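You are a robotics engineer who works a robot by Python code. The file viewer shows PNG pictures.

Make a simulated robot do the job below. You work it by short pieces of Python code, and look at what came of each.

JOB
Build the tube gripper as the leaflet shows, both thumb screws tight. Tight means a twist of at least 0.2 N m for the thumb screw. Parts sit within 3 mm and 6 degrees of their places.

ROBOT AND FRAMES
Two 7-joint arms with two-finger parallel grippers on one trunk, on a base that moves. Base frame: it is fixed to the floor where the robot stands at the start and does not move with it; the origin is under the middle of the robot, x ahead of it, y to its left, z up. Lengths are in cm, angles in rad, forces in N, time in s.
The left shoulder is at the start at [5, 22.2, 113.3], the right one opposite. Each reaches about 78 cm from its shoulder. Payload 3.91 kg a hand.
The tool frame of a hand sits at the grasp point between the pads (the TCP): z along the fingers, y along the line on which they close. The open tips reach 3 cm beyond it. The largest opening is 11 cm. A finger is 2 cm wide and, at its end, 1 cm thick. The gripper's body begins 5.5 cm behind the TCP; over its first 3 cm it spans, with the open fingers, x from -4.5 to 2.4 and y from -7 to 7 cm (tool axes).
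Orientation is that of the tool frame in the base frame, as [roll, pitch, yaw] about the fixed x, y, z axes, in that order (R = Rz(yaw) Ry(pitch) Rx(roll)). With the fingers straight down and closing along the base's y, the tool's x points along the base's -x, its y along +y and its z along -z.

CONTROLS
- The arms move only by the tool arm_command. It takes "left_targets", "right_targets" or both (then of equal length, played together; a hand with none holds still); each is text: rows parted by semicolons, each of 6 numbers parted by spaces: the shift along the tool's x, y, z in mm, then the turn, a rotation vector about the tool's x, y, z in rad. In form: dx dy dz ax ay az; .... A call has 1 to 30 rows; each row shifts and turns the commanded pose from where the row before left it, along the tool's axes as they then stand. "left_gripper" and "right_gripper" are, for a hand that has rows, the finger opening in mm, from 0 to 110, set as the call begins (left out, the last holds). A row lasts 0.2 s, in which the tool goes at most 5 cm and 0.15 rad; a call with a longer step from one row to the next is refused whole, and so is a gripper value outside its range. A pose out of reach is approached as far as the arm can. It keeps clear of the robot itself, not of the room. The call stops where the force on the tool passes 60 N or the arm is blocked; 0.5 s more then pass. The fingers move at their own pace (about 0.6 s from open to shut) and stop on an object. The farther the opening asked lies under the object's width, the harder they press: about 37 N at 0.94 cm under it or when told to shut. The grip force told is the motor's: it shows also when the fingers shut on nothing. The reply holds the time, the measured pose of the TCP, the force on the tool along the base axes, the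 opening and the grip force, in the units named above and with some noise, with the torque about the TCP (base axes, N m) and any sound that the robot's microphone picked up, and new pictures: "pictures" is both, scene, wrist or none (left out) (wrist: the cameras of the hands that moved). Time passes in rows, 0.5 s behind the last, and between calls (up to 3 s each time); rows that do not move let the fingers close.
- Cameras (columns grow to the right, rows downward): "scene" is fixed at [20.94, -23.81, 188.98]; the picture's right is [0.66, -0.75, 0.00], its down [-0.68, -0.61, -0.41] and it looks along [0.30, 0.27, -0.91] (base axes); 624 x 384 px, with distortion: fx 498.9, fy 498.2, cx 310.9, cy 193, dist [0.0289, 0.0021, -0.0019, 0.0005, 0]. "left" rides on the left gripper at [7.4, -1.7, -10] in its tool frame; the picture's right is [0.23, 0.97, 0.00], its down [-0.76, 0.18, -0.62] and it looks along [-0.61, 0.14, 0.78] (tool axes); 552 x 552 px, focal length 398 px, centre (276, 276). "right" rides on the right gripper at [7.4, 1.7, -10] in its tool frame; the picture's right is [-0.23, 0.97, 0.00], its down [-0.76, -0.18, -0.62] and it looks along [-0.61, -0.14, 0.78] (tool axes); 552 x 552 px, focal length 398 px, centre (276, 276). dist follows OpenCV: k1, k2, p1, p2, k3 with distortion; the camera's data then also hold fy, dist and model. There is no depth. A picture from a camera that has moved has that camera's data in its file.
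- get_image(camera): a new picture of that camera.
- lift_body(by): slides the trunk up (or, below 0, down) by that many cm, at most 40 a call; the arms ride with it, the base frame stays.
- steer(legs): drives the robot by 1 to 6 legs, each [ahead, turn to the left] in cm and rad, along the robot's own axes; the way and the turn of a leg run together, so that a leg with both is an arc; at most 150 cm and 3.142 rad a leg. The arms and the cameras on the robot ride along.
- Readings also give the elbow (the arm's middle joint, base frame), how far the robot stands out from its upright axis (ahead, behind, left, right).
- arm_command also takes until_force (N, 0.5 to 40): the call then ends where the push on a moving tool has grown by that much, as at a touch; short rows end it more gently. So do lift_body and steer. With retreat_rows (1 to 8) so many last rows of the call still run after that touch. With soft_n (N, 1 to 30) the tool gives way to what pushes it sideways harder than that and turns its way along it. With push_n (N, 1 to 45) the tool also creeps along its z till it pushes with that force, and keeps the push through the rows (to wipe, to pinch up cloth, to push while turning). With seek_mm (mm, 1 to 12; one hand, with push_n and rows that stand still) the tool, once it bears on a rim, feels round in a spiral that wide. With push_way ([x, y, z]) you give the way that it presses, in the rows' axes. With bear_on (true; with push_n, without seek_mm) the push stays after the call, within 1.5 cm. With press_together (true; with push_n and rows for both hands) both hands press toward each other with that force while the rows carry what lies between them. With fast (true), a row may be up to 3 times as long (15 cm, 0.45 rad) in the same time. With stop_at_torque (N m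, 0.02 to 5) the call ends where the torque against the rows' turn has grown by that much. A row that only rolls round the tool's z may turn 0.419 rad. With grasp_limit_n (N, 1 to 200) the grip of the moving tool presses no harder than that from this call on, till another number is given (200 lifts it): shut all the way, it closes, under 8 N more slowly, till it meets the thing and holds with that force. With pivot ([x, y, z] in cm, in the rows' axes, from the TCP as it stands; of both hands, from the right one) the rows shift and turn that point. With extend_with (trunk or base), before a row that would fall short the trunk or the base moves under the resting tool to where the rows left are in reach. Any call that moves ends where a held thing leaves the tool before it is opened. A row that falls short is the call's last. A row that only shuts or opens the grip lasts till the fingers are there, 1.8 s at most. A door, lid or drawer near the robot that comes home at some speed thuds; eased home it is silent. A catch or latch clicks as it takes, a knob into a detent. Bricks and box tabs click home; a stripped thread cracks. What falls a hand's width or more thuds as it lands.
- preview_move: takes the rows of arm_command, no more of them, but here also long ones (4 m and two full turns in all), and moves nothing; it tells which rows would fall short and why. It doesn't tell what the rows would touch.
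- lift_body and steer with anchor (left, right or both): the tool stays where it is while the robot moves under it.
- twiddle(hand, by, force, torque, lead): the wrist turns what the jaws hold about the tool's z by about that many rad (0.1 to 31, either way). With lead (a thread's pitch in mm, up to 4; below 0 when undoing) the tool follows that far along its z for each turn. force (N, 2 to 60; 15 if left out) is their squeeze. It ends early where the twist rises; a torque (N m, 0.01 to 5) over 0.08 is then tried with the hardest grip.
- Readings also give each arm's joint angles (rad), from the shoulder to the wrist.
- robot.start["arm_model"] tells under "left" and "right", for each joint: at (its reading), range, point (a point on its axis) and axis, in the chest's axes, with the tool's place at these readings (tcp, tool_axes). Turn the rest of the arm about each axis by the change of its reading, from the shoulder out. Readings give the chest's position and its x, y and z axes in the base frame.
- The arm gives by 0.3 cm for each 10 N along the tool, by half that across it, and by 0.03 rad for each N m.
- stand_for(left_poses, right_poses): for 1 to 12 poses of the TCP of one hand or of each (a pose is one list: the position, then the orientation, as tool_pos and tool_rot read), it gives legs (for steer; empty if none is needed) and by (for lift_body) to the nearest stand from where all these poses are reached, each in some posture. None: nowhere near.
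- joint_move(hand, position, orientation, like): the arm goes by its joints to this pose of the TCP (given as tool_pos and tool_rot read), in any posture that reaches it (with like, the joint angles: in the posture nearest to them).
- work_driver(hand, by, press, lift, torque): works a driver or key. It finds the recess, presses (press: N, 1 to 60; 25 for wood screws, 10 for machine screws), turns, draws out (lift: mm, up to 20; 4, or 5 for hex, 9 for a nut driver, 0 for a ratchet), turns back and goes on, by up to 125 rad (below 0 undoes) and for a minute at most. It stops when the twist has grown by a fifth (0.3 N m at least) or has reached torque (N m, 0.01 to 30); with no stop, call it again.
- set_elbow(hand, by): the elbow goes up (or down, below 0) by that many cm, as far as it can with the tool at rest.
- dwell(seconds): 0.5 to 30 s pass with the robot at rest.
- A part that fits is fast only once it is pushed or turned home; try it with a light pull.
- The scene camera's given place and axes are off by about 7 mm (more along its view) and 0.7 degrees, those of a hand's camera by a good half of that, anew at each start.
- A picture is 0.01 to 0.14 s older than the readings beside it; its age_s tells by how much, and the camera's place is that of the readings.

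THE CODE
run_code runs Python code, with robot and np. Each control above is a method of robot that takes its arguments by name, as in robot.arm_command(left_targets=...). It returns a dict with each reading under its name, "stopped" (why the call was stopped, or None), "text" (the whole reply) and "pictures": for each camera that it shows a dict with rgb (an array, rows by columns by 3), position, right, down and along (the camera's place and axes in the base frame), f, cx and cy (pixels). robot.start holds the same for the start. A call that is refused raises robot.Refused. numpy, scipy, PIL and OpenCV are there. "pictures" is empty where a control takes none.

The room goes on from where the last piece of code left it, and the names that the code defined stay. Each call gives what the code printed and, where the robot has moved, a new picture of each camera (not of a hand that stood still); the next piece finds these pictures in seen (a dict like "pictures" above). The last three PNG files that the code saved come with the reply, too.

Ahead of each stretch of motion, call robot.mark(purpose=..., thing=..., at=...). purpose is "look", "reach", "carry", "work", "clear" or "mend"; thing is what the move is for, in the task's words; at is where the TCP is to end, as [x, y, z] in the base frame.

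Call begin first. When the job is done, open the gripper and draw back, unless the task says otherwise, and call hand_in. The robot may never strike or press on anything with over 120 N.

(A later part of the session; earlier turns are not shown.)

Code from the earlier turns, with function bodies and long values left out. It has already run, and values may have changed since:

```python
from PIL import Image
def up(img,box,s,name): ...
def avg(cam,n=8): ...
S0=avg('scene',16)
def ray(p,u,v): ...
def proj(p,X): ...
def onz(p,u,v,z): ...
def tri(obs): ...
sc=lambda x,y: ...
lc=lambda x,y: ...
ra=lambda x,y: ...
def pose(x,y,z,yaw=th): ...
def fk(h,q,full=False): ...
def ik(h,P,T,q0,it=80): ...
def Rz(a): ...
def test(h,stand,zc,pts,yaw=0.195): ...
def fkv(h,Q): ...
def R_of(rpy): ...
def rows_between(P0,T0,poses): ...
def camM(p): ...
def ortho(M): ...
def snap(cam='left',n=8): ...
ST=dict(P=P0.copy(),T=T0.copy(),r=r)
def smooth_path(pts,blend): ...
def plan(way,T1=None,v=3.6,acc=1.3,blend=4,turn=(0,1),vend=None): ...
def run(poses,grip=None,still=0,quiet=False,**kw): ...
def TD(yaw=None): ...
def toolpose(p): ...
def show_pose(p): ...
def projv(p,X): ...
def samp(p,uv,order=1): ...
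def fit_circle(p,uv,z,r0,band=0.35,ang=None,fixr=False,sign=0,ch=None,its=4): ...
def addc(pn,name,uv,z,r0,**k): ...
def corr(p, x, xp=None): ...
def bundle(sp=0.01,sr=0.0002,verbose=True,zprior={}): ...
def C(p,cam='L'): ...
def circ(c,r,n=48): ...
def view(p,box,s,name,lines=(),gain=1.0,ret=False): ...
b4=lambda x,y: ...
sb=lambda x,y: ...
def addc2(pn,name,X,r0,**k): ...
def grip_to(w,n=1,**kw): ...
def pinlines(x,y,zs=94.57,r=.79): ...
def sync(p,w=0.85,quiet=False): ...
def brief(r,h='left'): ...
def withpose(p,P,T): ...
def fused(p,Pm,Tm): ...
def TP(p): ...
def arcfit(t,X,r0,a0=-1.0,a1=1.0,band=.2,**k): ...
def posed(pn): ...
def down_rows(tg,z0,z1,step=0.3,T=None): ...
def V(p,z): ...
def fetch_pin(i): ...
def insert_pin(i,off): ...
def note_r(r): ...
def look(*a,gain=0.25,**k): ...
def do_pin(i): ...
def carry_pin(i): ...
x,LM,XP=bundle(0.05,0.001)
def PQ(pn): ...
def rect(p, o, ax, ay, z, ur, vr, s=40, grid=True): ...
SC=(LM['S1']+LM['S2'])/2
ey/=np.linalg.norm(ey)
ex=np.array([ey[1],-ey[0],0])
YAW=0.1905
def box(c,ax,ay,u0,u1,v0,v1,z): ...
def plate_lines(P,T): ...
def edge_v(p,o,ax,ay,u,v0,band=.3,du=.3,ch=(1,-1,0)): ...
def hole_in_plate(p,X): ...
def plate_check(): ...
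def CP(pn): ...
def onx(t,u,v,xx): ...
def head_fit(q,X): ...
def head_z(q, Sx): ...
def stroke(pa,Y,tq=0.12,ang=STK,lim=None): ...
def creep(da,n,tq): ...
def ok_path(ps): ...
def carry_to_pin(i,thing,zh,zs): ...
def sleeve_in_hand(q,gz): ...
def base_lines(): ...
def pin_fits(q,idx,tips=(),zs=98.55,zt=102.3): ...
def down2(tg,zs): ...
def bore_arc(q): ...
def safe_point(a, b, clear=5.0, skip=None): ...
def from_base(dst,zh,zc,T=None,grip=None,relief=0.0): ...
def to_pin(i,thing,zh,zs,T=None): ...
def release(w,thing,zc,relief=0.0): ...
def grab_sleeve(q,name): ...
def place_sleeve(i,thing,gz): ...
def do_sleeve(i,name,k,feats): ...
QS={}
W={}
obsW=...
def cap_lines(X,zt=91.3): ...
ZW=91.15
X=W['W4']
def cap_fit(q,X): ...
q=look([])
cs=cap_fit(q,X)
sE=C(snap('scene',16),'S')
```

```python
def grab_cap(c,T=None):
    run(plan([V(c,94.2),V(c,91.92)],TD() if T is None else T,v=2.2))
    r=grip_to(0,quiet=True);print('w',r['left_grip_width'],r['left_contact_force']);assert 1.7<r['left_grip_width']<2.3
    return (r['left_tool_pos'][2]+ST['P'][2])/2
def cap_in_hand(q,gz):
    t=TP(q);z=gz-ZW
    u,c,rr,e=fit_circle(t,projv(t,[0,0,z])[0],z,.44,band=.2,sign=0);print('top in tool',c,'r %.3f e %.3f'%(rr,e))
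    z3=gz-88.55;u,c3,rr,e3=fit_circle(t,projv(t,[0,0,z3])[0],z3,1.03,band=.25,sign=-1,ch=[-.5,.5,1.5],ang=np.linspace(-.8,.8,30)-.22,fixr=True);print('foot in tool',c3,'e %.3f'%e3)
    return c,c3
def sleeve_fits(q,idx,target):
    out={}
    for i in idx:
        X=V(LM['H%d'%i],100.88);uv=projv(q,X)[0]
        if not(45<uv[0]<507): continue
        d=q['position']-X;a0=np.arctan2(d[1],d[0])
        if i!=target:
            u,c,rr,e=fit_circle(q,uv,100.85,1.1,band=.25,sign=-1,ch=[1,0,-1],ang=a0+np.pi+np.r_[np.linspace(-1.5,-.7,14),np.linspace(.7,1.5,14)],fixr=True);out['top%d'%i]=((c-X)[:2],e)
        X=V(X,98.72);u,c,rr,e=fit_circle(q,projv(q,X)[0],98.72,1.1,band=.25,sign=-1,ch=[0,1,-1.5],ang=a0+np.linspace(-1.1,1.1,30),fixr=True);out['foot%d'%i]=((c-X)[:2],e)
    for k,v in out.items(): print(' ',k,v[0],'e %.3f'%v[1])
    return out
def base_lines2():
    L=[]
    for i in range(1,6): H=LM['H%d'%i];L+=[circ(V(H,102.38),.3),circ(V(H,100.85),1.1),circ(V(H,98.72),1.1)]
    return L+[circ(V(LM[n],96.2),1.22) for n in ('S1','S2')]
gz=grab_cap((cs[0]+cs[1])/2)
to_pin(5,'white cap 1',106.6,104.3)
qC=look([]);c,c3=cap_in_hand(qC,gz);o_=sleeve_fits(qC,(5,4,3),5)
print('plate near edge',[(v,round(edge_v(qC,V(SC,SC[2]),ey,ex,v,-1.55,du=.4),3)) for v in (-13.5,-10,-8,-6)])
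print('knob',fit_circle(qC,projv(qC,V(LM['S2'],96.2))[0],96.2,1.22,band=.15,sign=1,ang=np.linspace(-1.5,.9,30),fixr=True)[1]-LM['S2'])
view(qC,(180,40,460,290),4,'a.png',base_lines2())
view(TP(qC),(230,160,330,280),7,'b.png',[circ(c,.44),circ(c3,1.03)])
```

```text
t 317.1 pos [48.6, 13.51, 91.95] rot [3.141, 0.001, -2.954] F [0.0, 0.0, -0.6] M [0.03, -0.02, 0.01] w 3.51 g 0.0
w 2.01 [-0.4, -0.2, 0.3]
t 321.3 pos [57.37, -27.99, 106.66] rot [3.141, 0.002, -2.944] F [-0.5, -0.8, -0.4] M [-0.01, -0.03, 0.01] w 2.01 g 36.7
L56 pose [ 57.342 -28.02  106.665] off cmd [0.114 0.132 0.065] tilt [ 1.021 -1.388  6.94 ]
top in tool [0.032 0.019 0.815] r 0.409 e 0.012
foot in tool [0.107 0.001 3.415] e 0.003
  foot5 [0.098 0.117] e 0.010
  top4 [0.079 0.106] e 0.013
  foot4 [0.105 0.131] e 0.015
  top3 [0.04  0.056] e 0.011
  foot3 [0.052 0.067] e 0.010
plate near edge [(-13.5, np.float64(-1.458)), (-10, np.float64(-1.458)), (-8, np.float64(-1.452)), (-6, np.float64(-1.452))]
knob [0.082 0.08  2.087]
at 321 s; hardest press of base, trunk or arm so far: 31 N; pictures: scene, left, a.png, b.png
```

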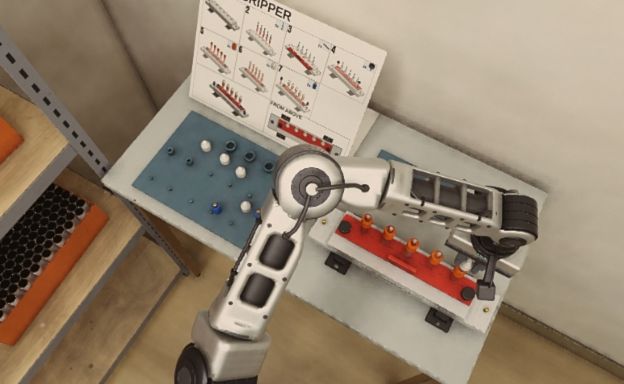

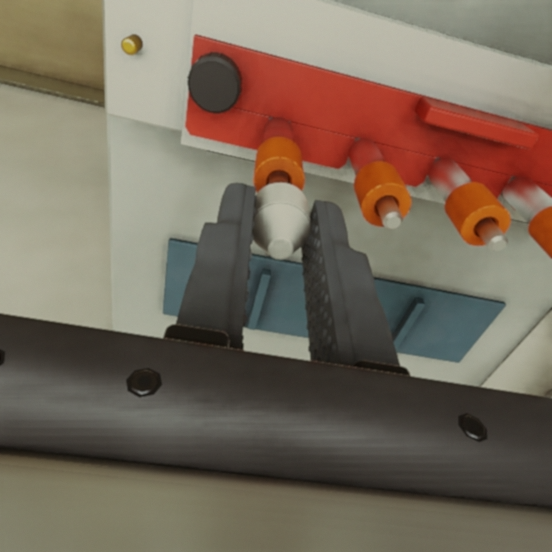

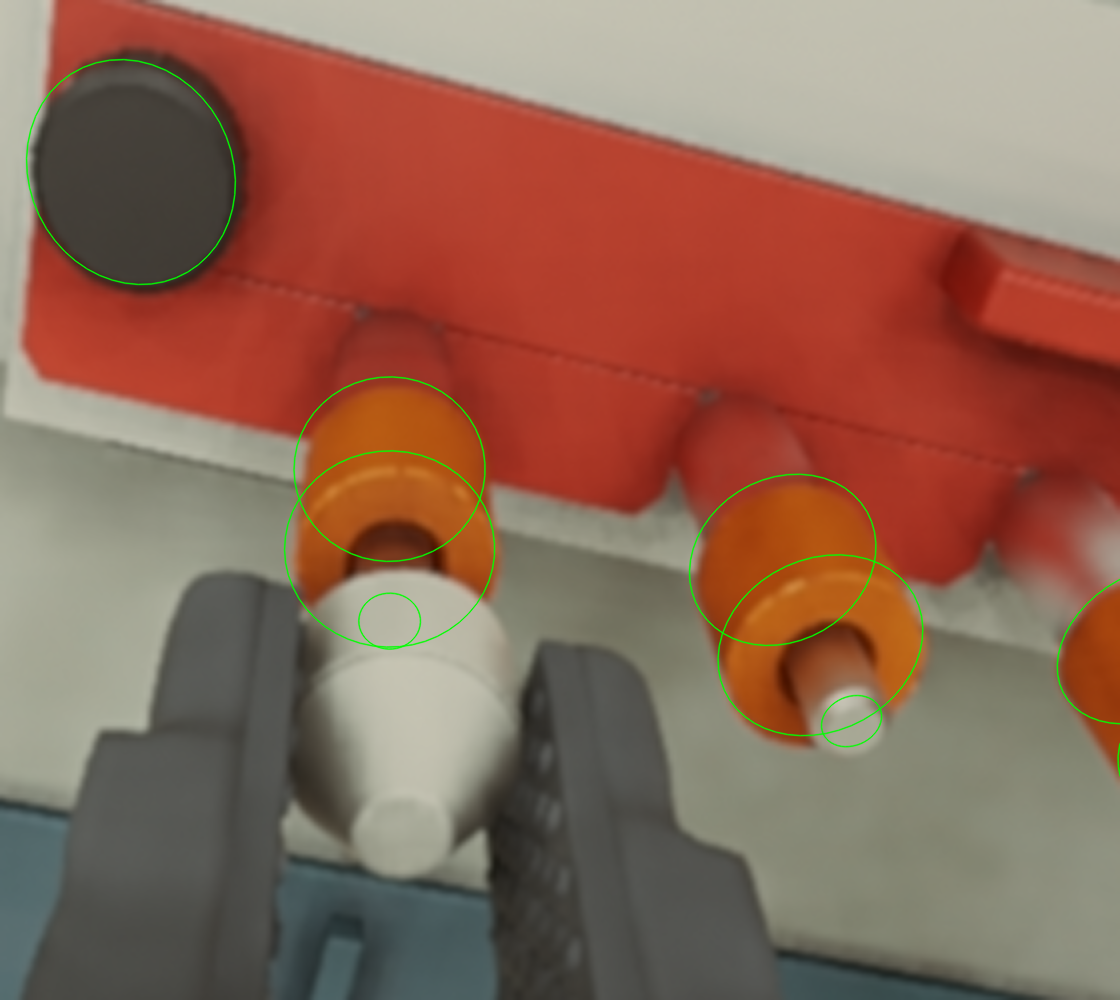

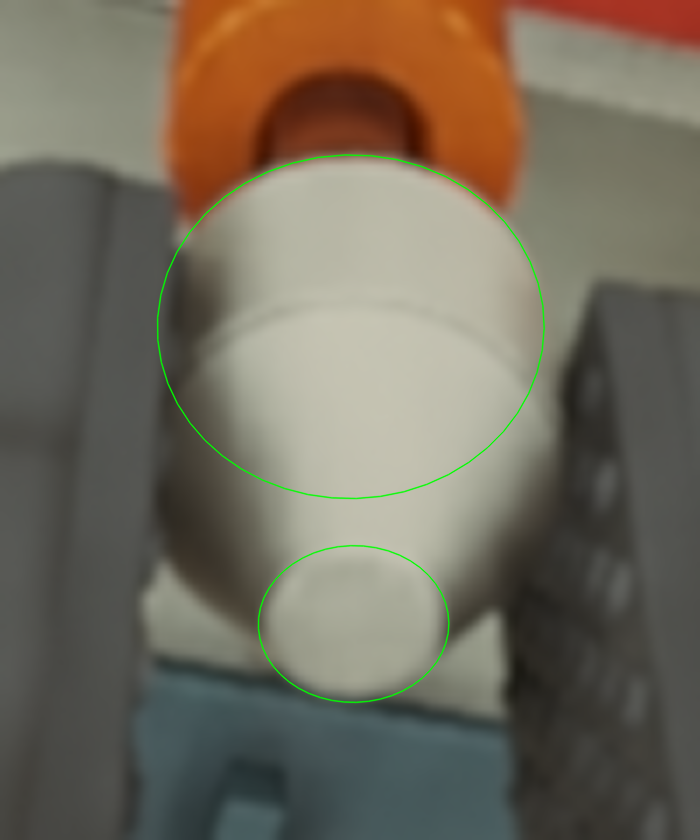

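```python
tg=LM['H5']+[0.09,0.10,0]-TD()@np.array([0.05,0.01,0]);print((tg-ST['P'])[:2])
r=run(down2(tg,[106.4,106.15,105.9,105.65,105.35,105.05,104.8,104.55,104.3,104.05,103.8]),until_force=6)
q=C(snap('left',6));c,c3=cap_in_hand(q,gz)
view(q,(180,80,460,320),4,'a.png')
```

```text
[ 0.027 -0.032]
t 324.1 pos [57.37, -28.25, 104.47] rot [3.141, 0.002, -2.953] F [-1.0, 0.9, 0.5] M [0.03, -0.01, 0.0] w 2.01 g 36.9
   >> heard: snap / stopped in row 11 (left hand): the force on the tool changed by as much as was asked; the commanded pose now lies on the row's line, as far along as the tool got
top in tool [0.086 0.013 0.815] r 0.401 e 0.013
foot in tool [0.094 0.001 3.415] e 0.005
at 324 s; hardest press of base, trunk or arm so far: 31 N; pictures: scene, left, a.png
```

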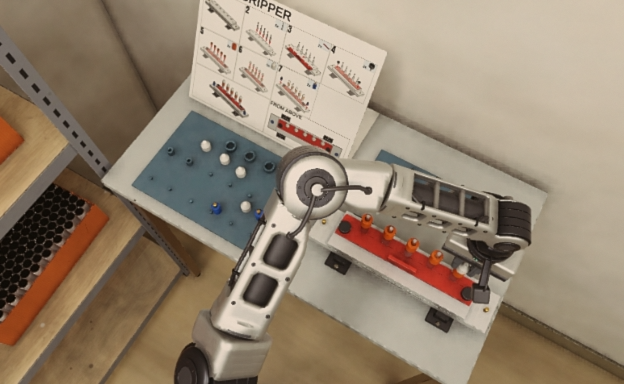

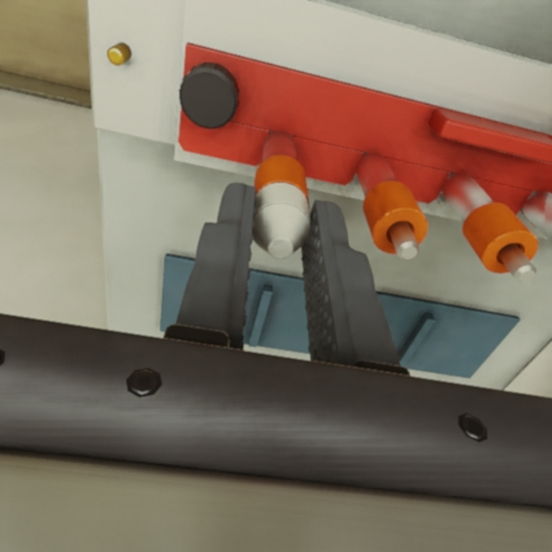

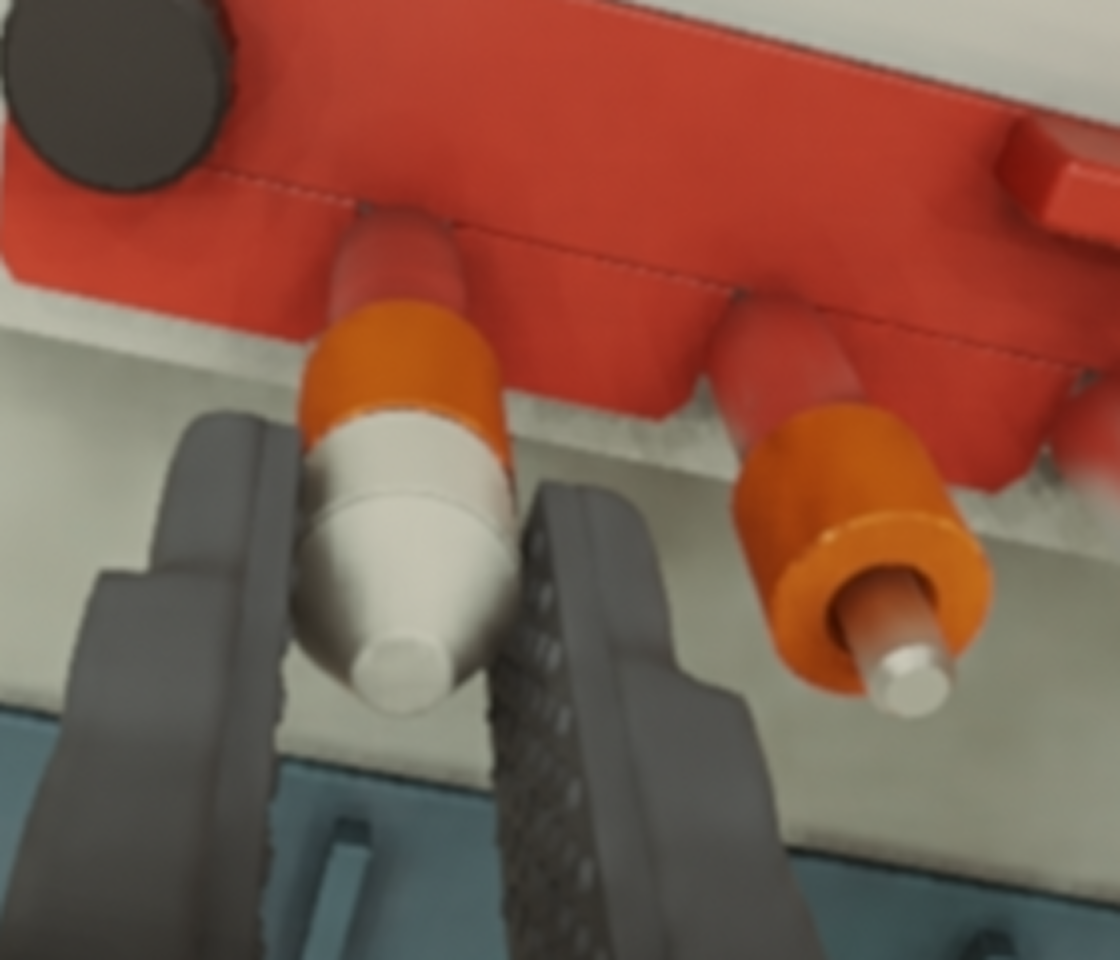

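```python
p=ST['P'].copy()
robot.mark(purpose='work',thing='white cap 1 (light pull)',at=(p+[0,0,.2]).tolist())
r=run([(p+[0,0,d],ST['T']) for d in (.08,.16,.24)],still=2)
```

```text
t 325.2 pos [57.39, -28.23, 104.51] rot [3.141, 0.001, -2.953] F [-0.1, 0.3, -5.0] M [-0.01, -0.03, -0.02] w 2.01 g 37.0
   >> left_mean force: [-0.77, -0.67, -4.76]
at 325 s; hardest press of base, trunk or arm so far: 31 N; pictures: scene
```

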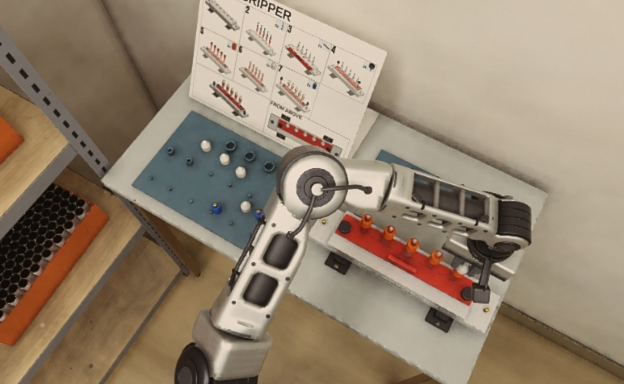

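```python
def place_cap(i,thing,gz):
    to_pin(i,thing,106.6,104.4)
    q=look([]);c,c3=cap_in_hand(q,gz)
    o_=sleeve_fits(q,[j for j in (i,i-1) if j>0],i);view(q,(180,40,460,290),3,'a.png',base_lines2())
    ds=[v[0] for v in o_.values() if v[1]<.025];assert len(ds);d=np.median(ds,0)
    if i==1:
        d2=(fit_circle(q,projv(q,V(LM['S1'],96.2))[0],96.2,1.22,band=.2,sign=1,ang=np.linspace(-.6,.9,30),fixr=True)[1]-LM['S1'])[:2];print('knob',d2)
    off=np.array([(c[0]+c3[0]-0.045)/2,(c[1]+c3[1])/2,0]);assert np.abs(off).max()<.25 and np.abs(d).max()<.25 and abs(c[0]-c3[0])<.2
    tg=LM['H%d'%i]+[d[0],d[1],0]-TD()@off;print('shift',(tg-ST['P'])[:2])
    zs=np.array([106.4,106.15,105.9,105.65,105.35,105.05,104.8,104.55,104.3,104.05,103.8,103.6])+gz-91.96
    r=run(down2(tg,list(zs)+[zs[-1]+.12,zs[-1]+.24]),until_force=8,retreat_rows=2)
    print('sank to',r['left_tool_pos'][2]-gz)
    if r['stopped']: ST['P']=ST['P']+[0,0,.18]
    view(C(snap('left',4)),(180,80,460,320),3,'b.png')
    return r
def do_cap(i,name,k,T=None):
    X=W[name];thing='white cap %d'%k
    robot.mark(purpose='reach',thing=thing,at=V(X,91.9).tolist())
    from_base(X,96.3,107.8,T=T)
    q=look([]);cs=cap_fit(q,X);QS[name]=q
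    view(q,(170,90,400,270),3,'c.png',[circ(cs[0],.42),circ(cs[1],1.04),circ(cs[2],1.03)])
    assert np.linalg.norm(cs[0][:2]-X[:2])<.3 and np.linalg.norm(cs[0][:2]-cs[1][:2])<.1
    return place_cap(i,thing,grab_cap((cs[0]+cs[1])/2,T))
release(32,'white cap 1',108.3)
r=do_cap(4,'W3',2)
```

```text
t 331.1 pos [47.87, 21.2, 96.2] rot [-3.14, 0.002, -2.953] F [0.6, -0.2, -0.6] M [0.0, -0.01, 0.01] w 3.2 g 0.1
L57 pose [47.833 21.24  96.254] off cmd [-0.091  0.248 -0.046] tilt [-0.107 -1.451 -1.841]
cap top [47.987 21.081 91.15 ] r 0.444 e 0.008
cap rim [47.974 21.108 89.95 ] r 1.071 e 0.002
cap foot [47.924 21.071 88.55 ] e 0.003
t 332.3 pos [47.83, 21.1, 91.93] rot [3.141, 0.001, -2.953] F [-0.4, -0.8, -0.3] M [0.02, 0.0, 0.01] w 3.2 g 0.0
w 1.97 [0.2, 1.1, -0.3]
t 336.8 pos [56.35, -23.41, 106.58] rot [3.141, 0.001, -2.952] F [0.7, -0.6, 0.1] M [0.02, 0.01, 0.0] w 1.97 g 36.9
L58 pose [ 56.318 -23.445 106.608] off cmd [ 0.002 -0.032  0.008] tilt [ 0.04  -0.347 -0.897]
top in tool [-0.048  0.034  0.72 ] r 0.418 e 0.009
foot in tool [0.028 0.012 3.32 ] e 0.003
  foot4 [0.031 0.045] e 0.010
  top3 [-0.063 -0.022] e 0.009
  foot3 [-0.027 -0.004] e 0.007
shift [-0.057 -0.001]
t 340.3 pos [56.32, -23.4, 104.41] rot [3.141, 0.001, -2.953] F [-0.4, -0.1, -5.0] M [-0.06, -0.02, -0.03] w 1.97 g 37.0
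   >> a touch in row 12; it went on from row 13 / heard: snap
sank to 12.539999999999992
at 340 s; hardest press of base, trunk or arm so far: 31 N; pictures: scene, left, c.png, a.png, b.png
```

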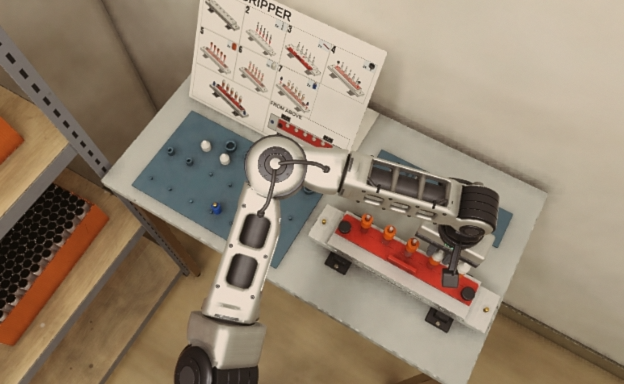

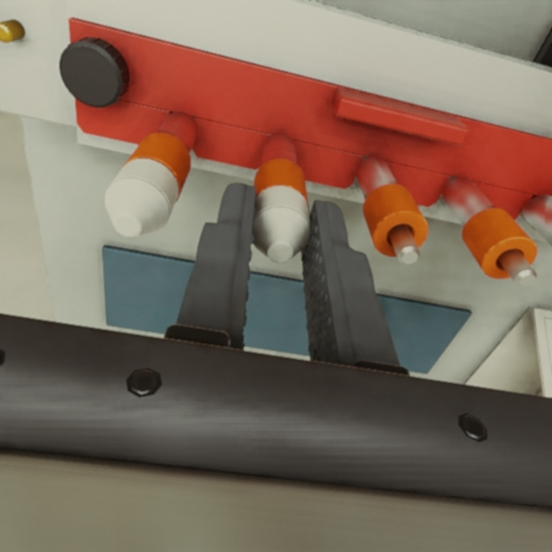

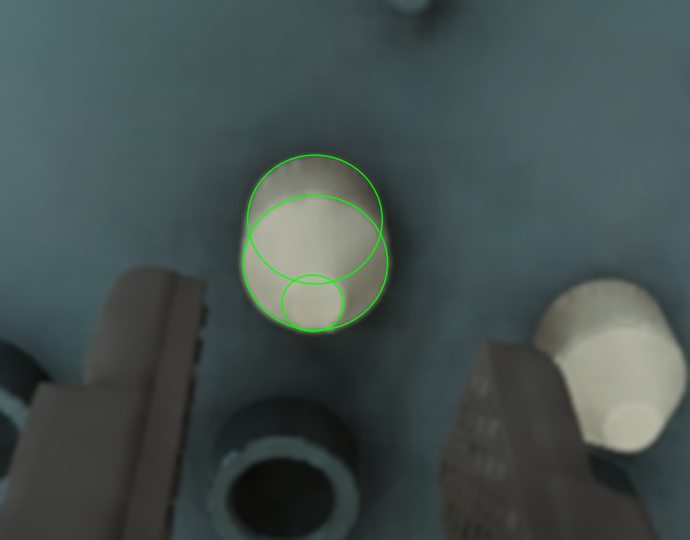

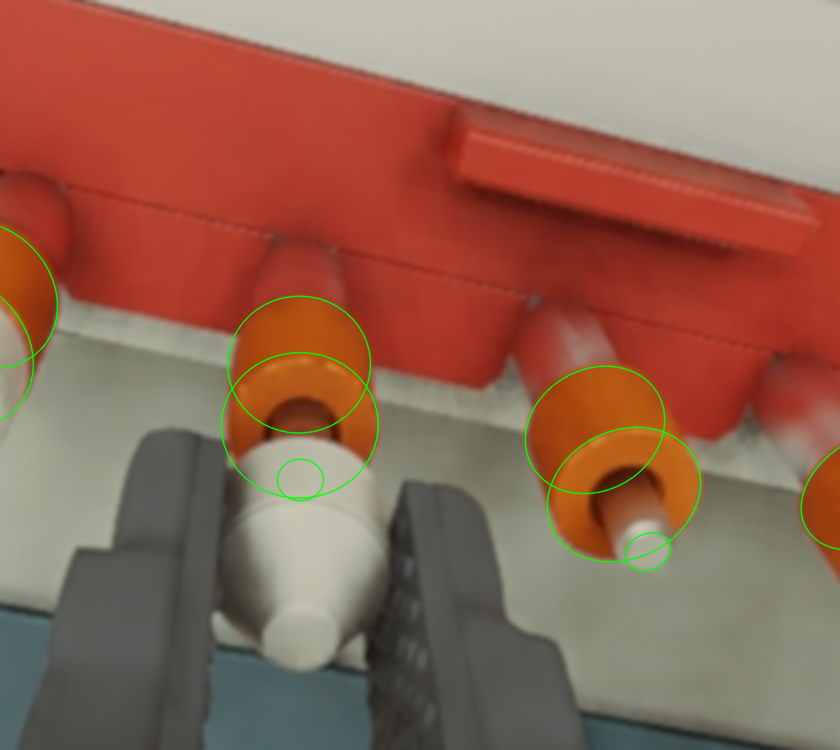

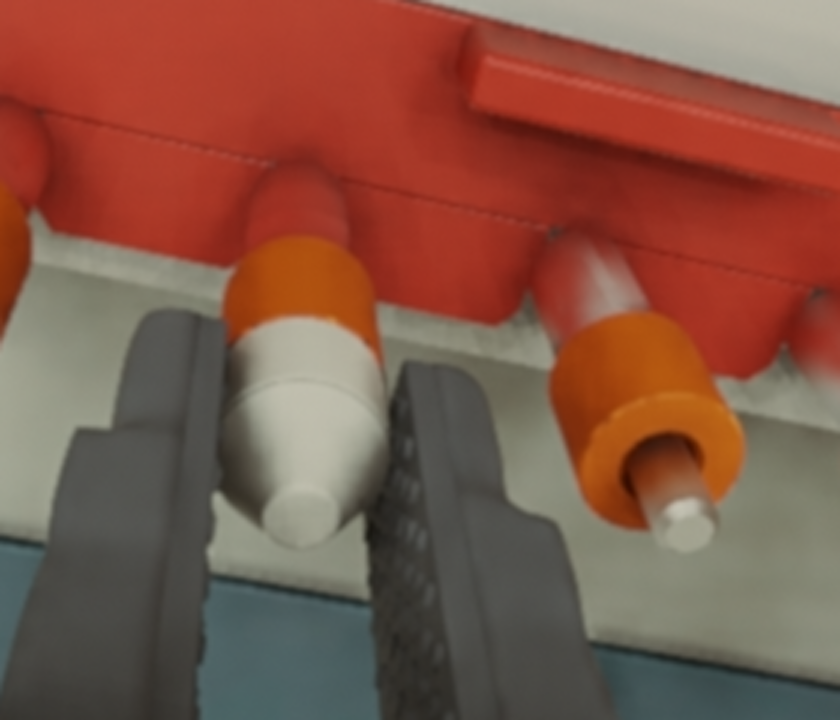

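```python
def after_pull(): ST['P']=ST['Pm']+[0,0,.18]
after_pull();release(32,'white cap 2',108.3)
r=do_cap(3,'W2',3)
```

```text
t 345.5 pos [47.6, 25.76, 96.1] rot [3.141, 0.001, -2.953] F [-0.1, 0.3, 0.4] M [-0.03, -0.02, 0.02] w 3.16 g 0.1
L59 pose [47.636 25.809 96.068] off cmd [-0.263 -0.21  -0.232] tilt [ 0.179  1.152 -2.387]
cap top [47.88  25.993 91.15 ] r 0.439 e 0.008
cap rim [47.887 26.013 89.95 ] r 1.065 e 0.002
cap foot [47.831 25.98  88.55 ] e 0.004
t 346.8 pos [48.07, 26.03, 92.0] rot [3.141, 0.001, -2.953] F [-0.1, -0.5, 0.8] M [0.01, 0.01, 0.0] w 3.16 g 0.1
w 1.9 [-0.7, 0.2, -0.2]
t 351.1 pos [55.56, -18.56, 106.76] rot [3.141, 0.001, -2.952] F [0.1, 0.1, -0.2] M [0.02, 0.03, -0.02] w 1.9 g 36.8
L60 pose [ 55.594 -18.585 106.726] off cmd [0.199 0.068 0.126] tilt [ 0.749 -0.386 -1.205]
top in tool [0.158 0.004 0.81 ] r 0.404 e 0.016
foot in tool [ 0.218 -0.011  3.41 ] e 0.002
  foot3 [ 0.073 -0.006] e 0.007
  top2 [ 0.109 -0.028] e 0.009
  foot2 [0.131 0.002] e 0.010
shift [ 0.072 -0.04 ]
t 354.4 pos [55.7, -18.56, 104.63] rot [3.14, -0.002, -2.954] F [-1.9, -1.0, -1.7] M [-0.01, -0.03, 0.02] w 1.9 g 36.9
   >> a touch in row 11; it went on from row 13 / heard: snap
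sank to 12.669999999999987
at 354 s; hardest press of base, trunk or arm so far: 31 N; pictures: scene, left, c.png, a.png, b.png
```

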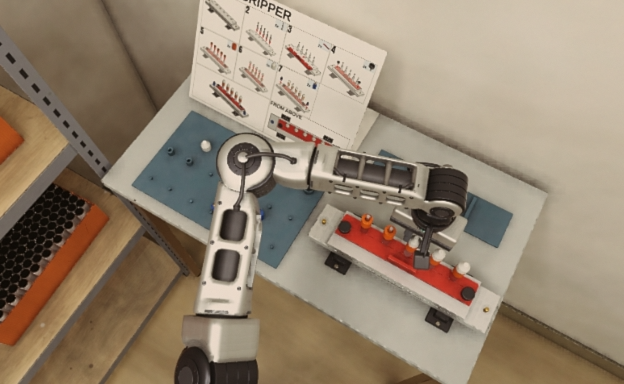

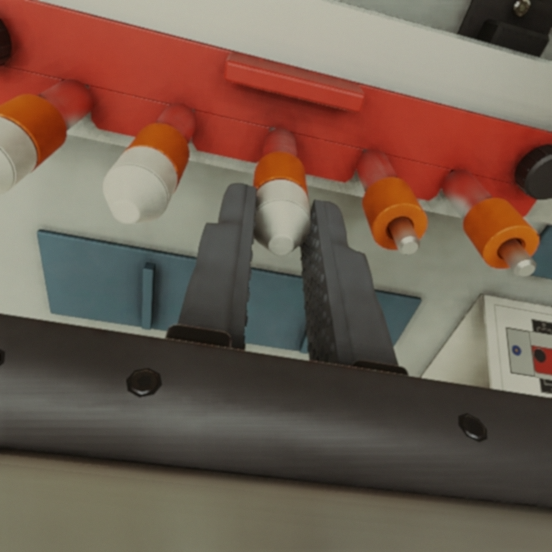

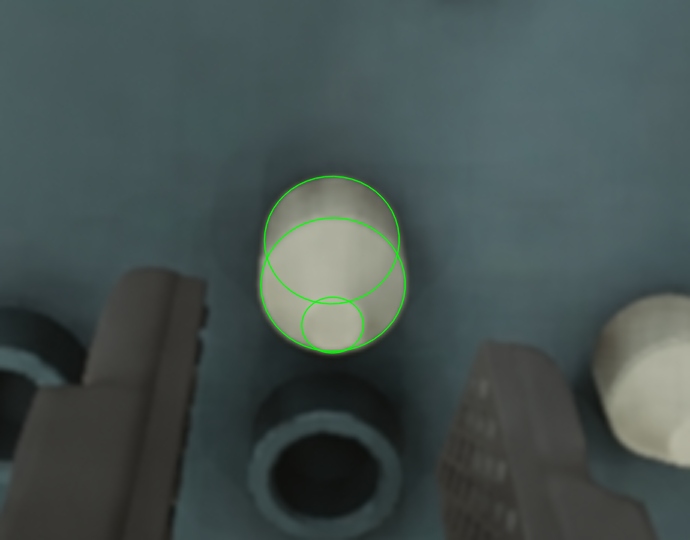

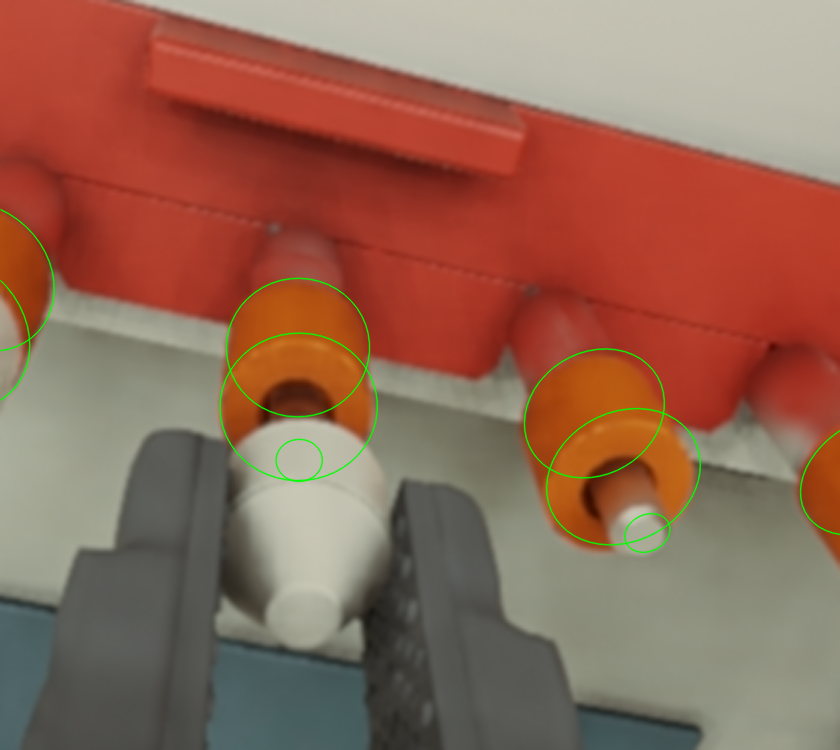

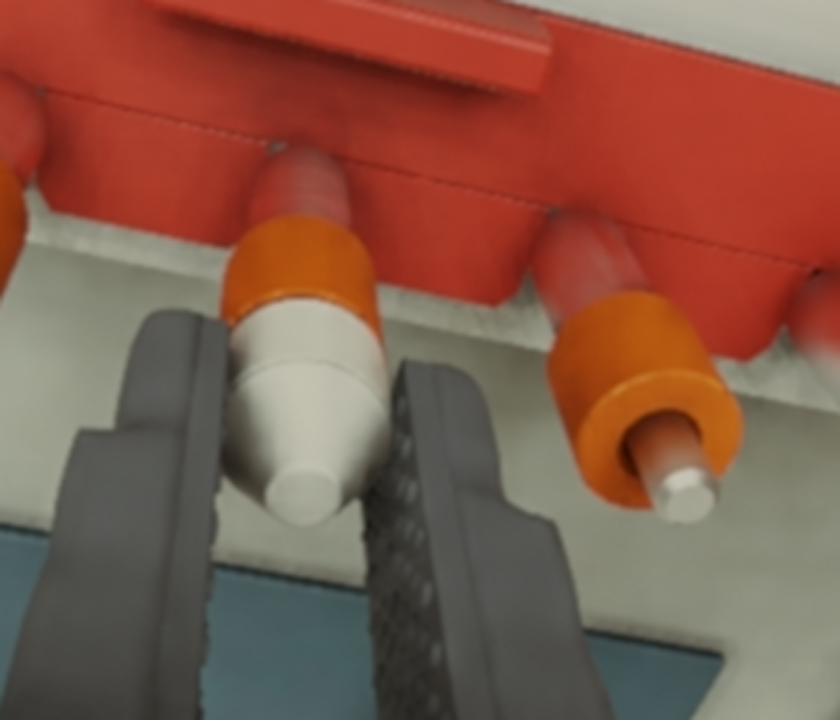

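```python
after_pull();p=ST['P'].copy()
r=run([(p+[0,0,.12],ST['T'])],still=3)
view(C(snap('left',6)),(180,80,460,320),3,'a.png')
```

```text
t 355.2 pos [55.7, -18.55, 104.64] rot [-3.141, -0.002, -2.954] F [-0.4, 0.0, -6.1] M [-0.02, 0.03, -0.01] w 1.9 g 37.4
   >> left_mean force: [-0.87, -0.66, -4.87]
at 355 s; hardest press of base, trunk or arm so far: 31 N; pictures: scene, a.png
```

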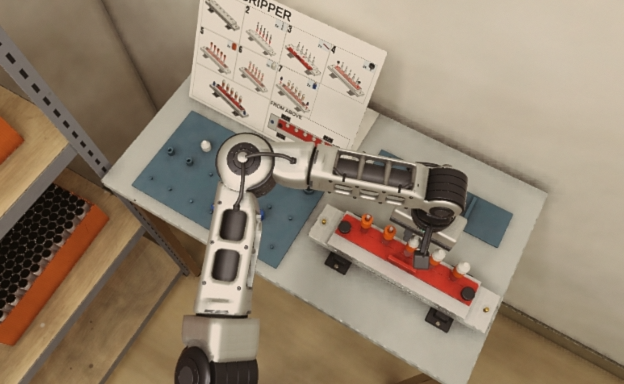

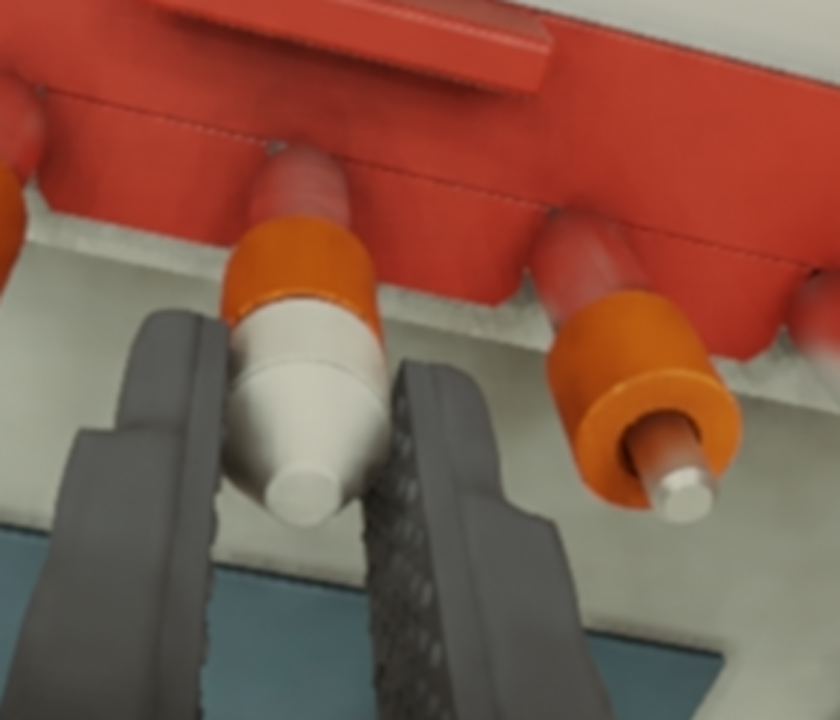

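```python
release(32,'white cap 3',108.3)
r=do_cap(2,'W1',4)
```

```text
t 360.4 pos [47.35, 31.61, 96.21] rot [-3.141, -0.002, -2.954] F [-0.6, 0.1, 0.2] M [0.03, 0.02, -0.02] w 3.21 g 0.0
L61 pose [47.385 31.571 96.195] off cmd [-0.072 -0.058 -0.105] tilt [-0.107  1.801 -3.468]
cap top [47.599 31.72  91.15 ] r 0.440 e 0.010
cap rim [47.606 31.719 89.95 ] r 1.070 e 0.003
cap foot [47.542 31.687 88.55 ] e 0.005
t 361.6 pos [47.31, 31.8, 91.93] rot [3.139, -0.001, -2.945] F [-0.3, 0.0, 1.3] M [-0.01, 0.0, 0.01] w 3.21 g 0.1
w 1.99 [0.5, 0.8, -0.1]
t 366.0 pos [54.45, -13.81, 106.58] rot [3.141, -0.001, -2.945] F [-0.6, 0.2, -1.0] M [-0.02, 0.04, -0.04] w 1.99 g 37.2
L62 pose [ 54.488 -13.843 106.523] off cmd [ 0.012  0.056 -0.077] tilt [-0.441  2.002  6.253]
top in tool [-0.048  0.033  0.765] r 0.417 e 0.010
foot in tool [0.019 0.006 3.365] e 0.005
  foot2 [ 0.098 -0.055] e 0.007
  top1 [-0.05  -0.111] e 0.010
  foot1 [-0.018 -0.08 ] e 0.008
shift [-0.063 -0.162]
t 369.4 pos [54.5, -13.9, 104.32] rot [3.139, -0.001, -2.945] F [0.8, 0.3, -3.7] M [-0.01, -0.04, 0.02] w 1.99 g 37.1
   >> a touch in row 12; it went on from row 13 / heard: snap
sank to 12.405000000000001
at 369 s; hardest press of base, trunk or arm so far: 31 N; pictures: scene, left, c.png, a.png, b.png
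```

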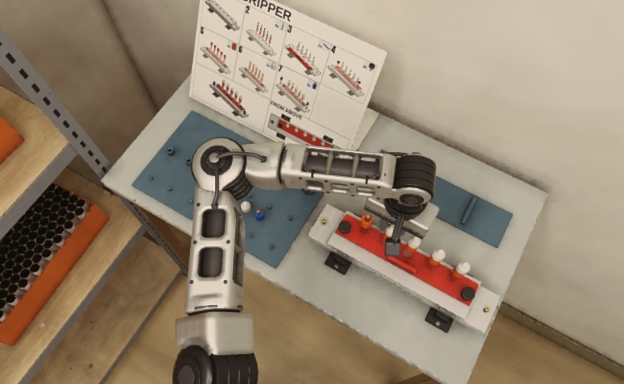

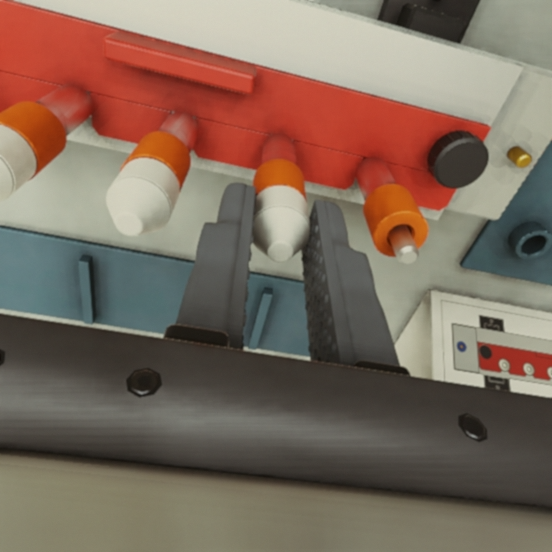

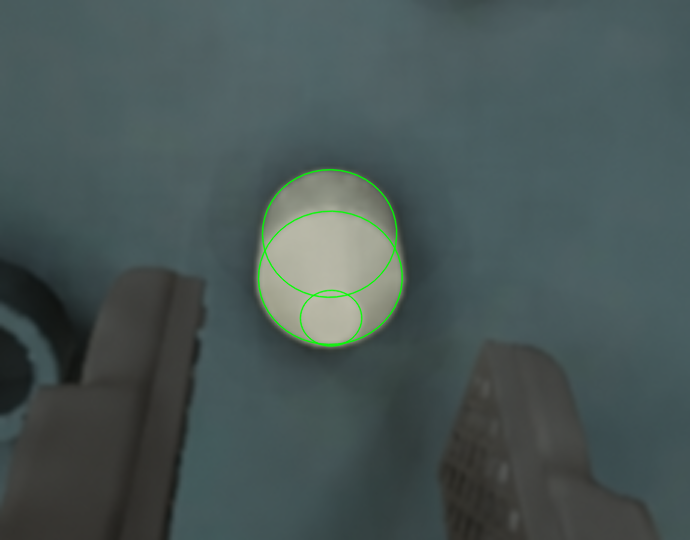

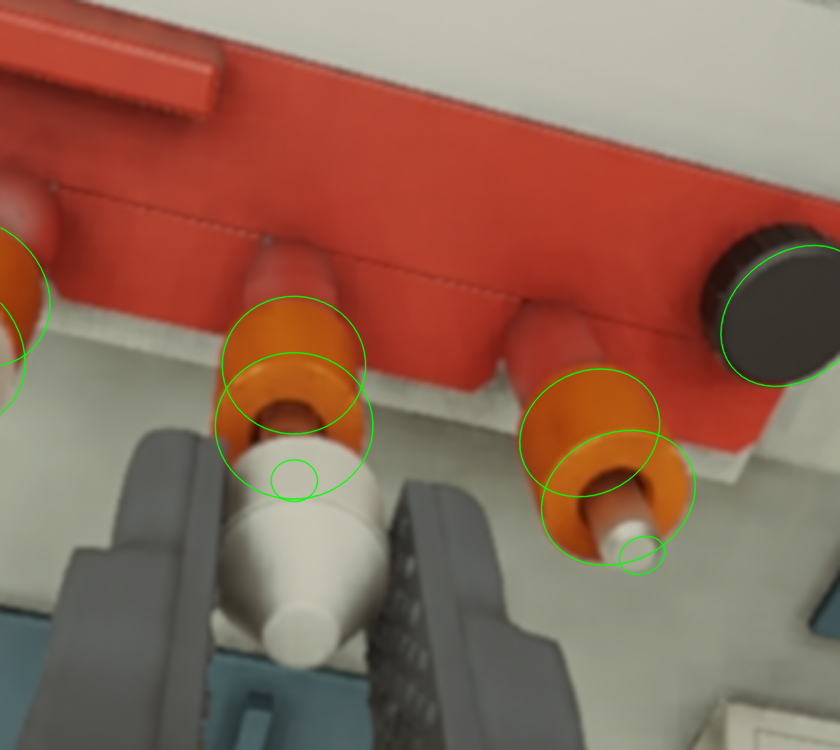

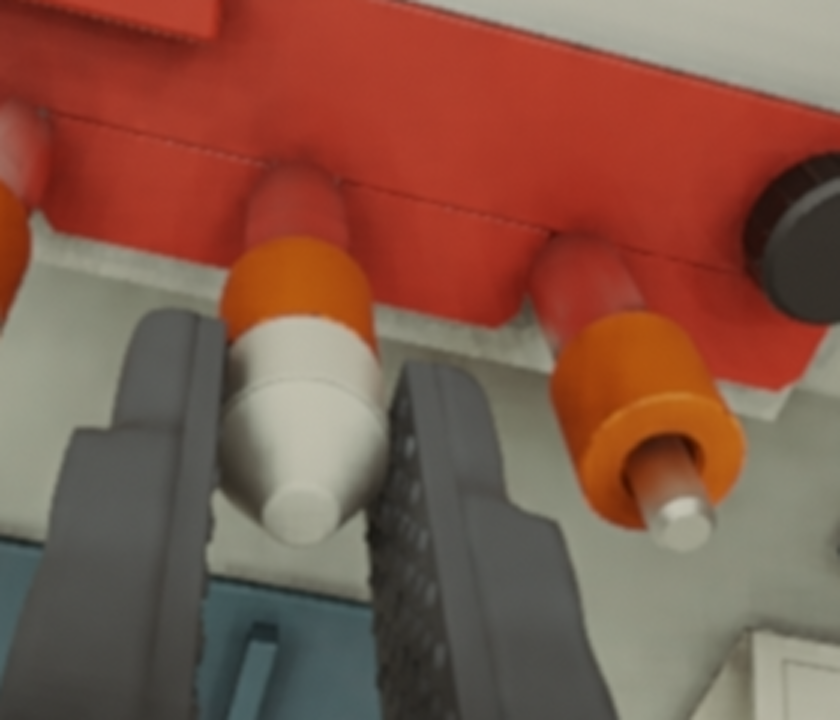

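```python
q=PQ('L55')
w5=onz(q,378,52,ZW);b2=onz(q,267,14,91.96);print(w5,b2,W['W5'])
pegs=[onz(q,u,v,89.1) for u,v in ((238,92),(361,121),(101,58),(476,149))]+[onz(PQ('L47'),u,v,89.1) for u,v in ((243,146),(366,148))]
s0=C(S0,'S');pegs+=[onz(sE,u,v,89.1) for u,v in ((230.5,223.5),(251,234.5),(191,201.5),(211,174.2),(211.5,212.5))]
for nm,X in [('b2',b2),('B1',onz(s0,120+474/5,100+523/5,91.96))]+[('peg',g) for g in pegs]: print(nm,X[:2],'rel W5 (u,v)',round((X-w5)@ex,2),round((X-w5)@ey,2))
view(sE,(195,165,305,255),9,'a.png')
```

```text
[42.65  14.276 91.15 ] [43.076 10.526 91.96 ] [42.684 14.18  91.15 ]
b2 [43.076 10.526] rel W5 (u,v) -0.29 -3.76
B1 [38.113 18.599] rel W5 (u,v) -3.64 5.1
peg [46.188 10.539] rel W5 (u,v) 2.77 -4.34
peg [45.194 15.572] rel W5 (u,v) 2.74 0.79
peg [47.141  5.402] rel W5 (u,v) 2.73 -9.56
peg [44.214 20.722] rel W5 (u,v) 2.76 6.03
peg [41.065  4.151] rel W5 (u,v) -3.47 -9.64
peg [38.959  9.039] rel W5 (u,v) -4.62 -4.44
peg [37.768 14.154] rel W5 (u,v) -4.82 0.8
peg [38.868  9.119] rel W5 (u,v) -4.69 -4.35
peg [35.726 24.253] rel W5 (u,v) -4.91 11.11
peg [43.252 25.782] rel W5 (u,v) 2.77 11.18
peg [36.862 19.037] rel W5 (u,v) -4.78 5.77
at 369 s; hardest press of base, trunk or arm so far: 31 N; pictures: a.png
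```

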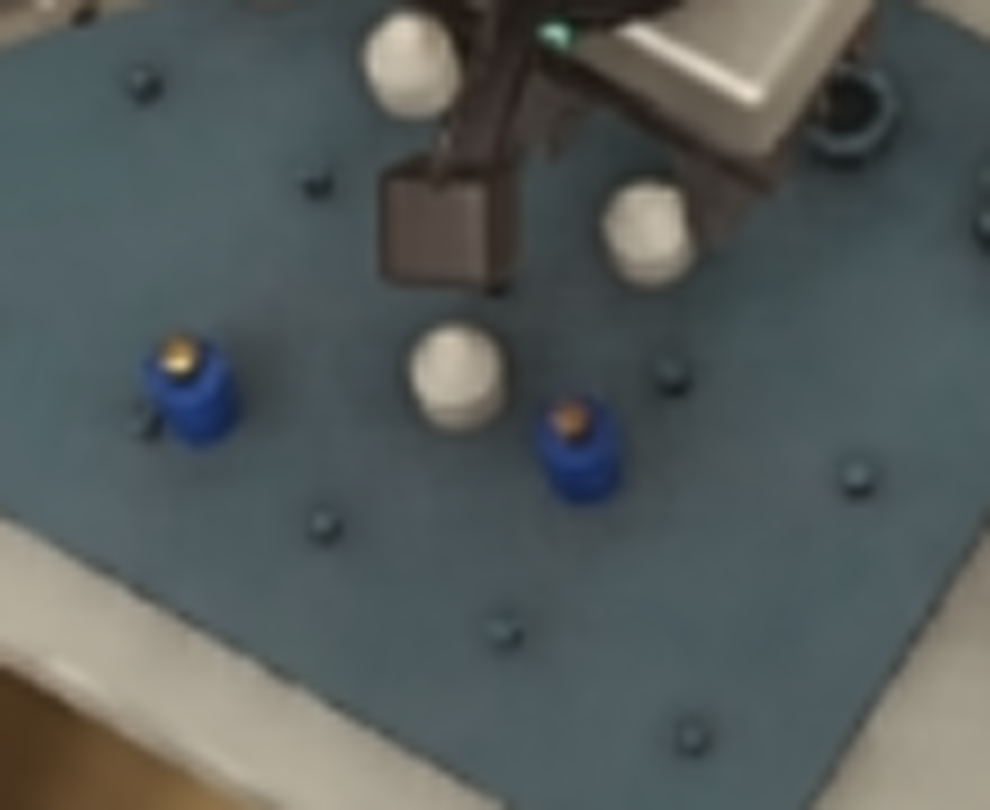

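```python
W['W5']=(w5+W['W5'])/2
after_pull();release(32,'white cap 4',108.3)
r=do_cap(1,'W5',5,T=TD(YAW+np.radians(40)))
```

```text
t 373.0 pos [42.42, 14.15, 96.28] rot [3.14, 0.001, -2.256] F [-0.2, -0.2, -0.7] M [-0.02, -0.01, -0.01] w 3.2 g 0.0
L63 pose [42.457 14.123 96.279] off cmd [-0.21  -0.105 -0.021] tilt [  1.026   1.078 694.867]
cap top [42.652 14.455 91.15 ] r 0.441 e 0.005
cap rim [42.64  14.471 89.95 ] r 1.077 e 0.002
cap foot [42.593 14.413 88.55 ] e 0.005
t 374.1 pos [42.69, 14.37, 91.9] rot [3.139, 0.002, -2.256] F [0.3, -0.8, 0.3] M [0.01, -0.05, 0.01] w 3.2 g 0.1
w 1.94 [0.5, 0.2, -0.5]
t 377.4 pos [53.64, -9.2, 106.57] rot [-3.141, 0.004, -2.948] F [0.1, -0.3, -0.9] M [-0.01, -0.01, 0.01] w 1.94 g 37.0
L64 pose [ 53.65   -9.196 106.626] off cmd [ 0.087 -0.048  0.026] tilt [-1.294 -3.533  2.435]
top in tool [0.052 0.03  0.755] r 0.416 e 0.013
foot in tool [0.131 0.008 3.355] e 0.003
  foot1 [-0.054 -0.013] e 0.009
knob [-0.026 -0.018]
shift [-0.07  0.03]
t 380.9 pos [53.62, -9.08, 104.44] rot [3.141, 0.004, -2.948] F [1.1, -0.1, -0.4] M [0.0, -0.03, 0.0] w 1.94 g 37.2
   >> a touch in row 12; it went on from row 13 / heard: snap
sank to 12.534999999999997
at 381 s; hardest press of base, trunk or arm so far: 31 N; pictures: scene, left, c.png, a.png, b.png
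```

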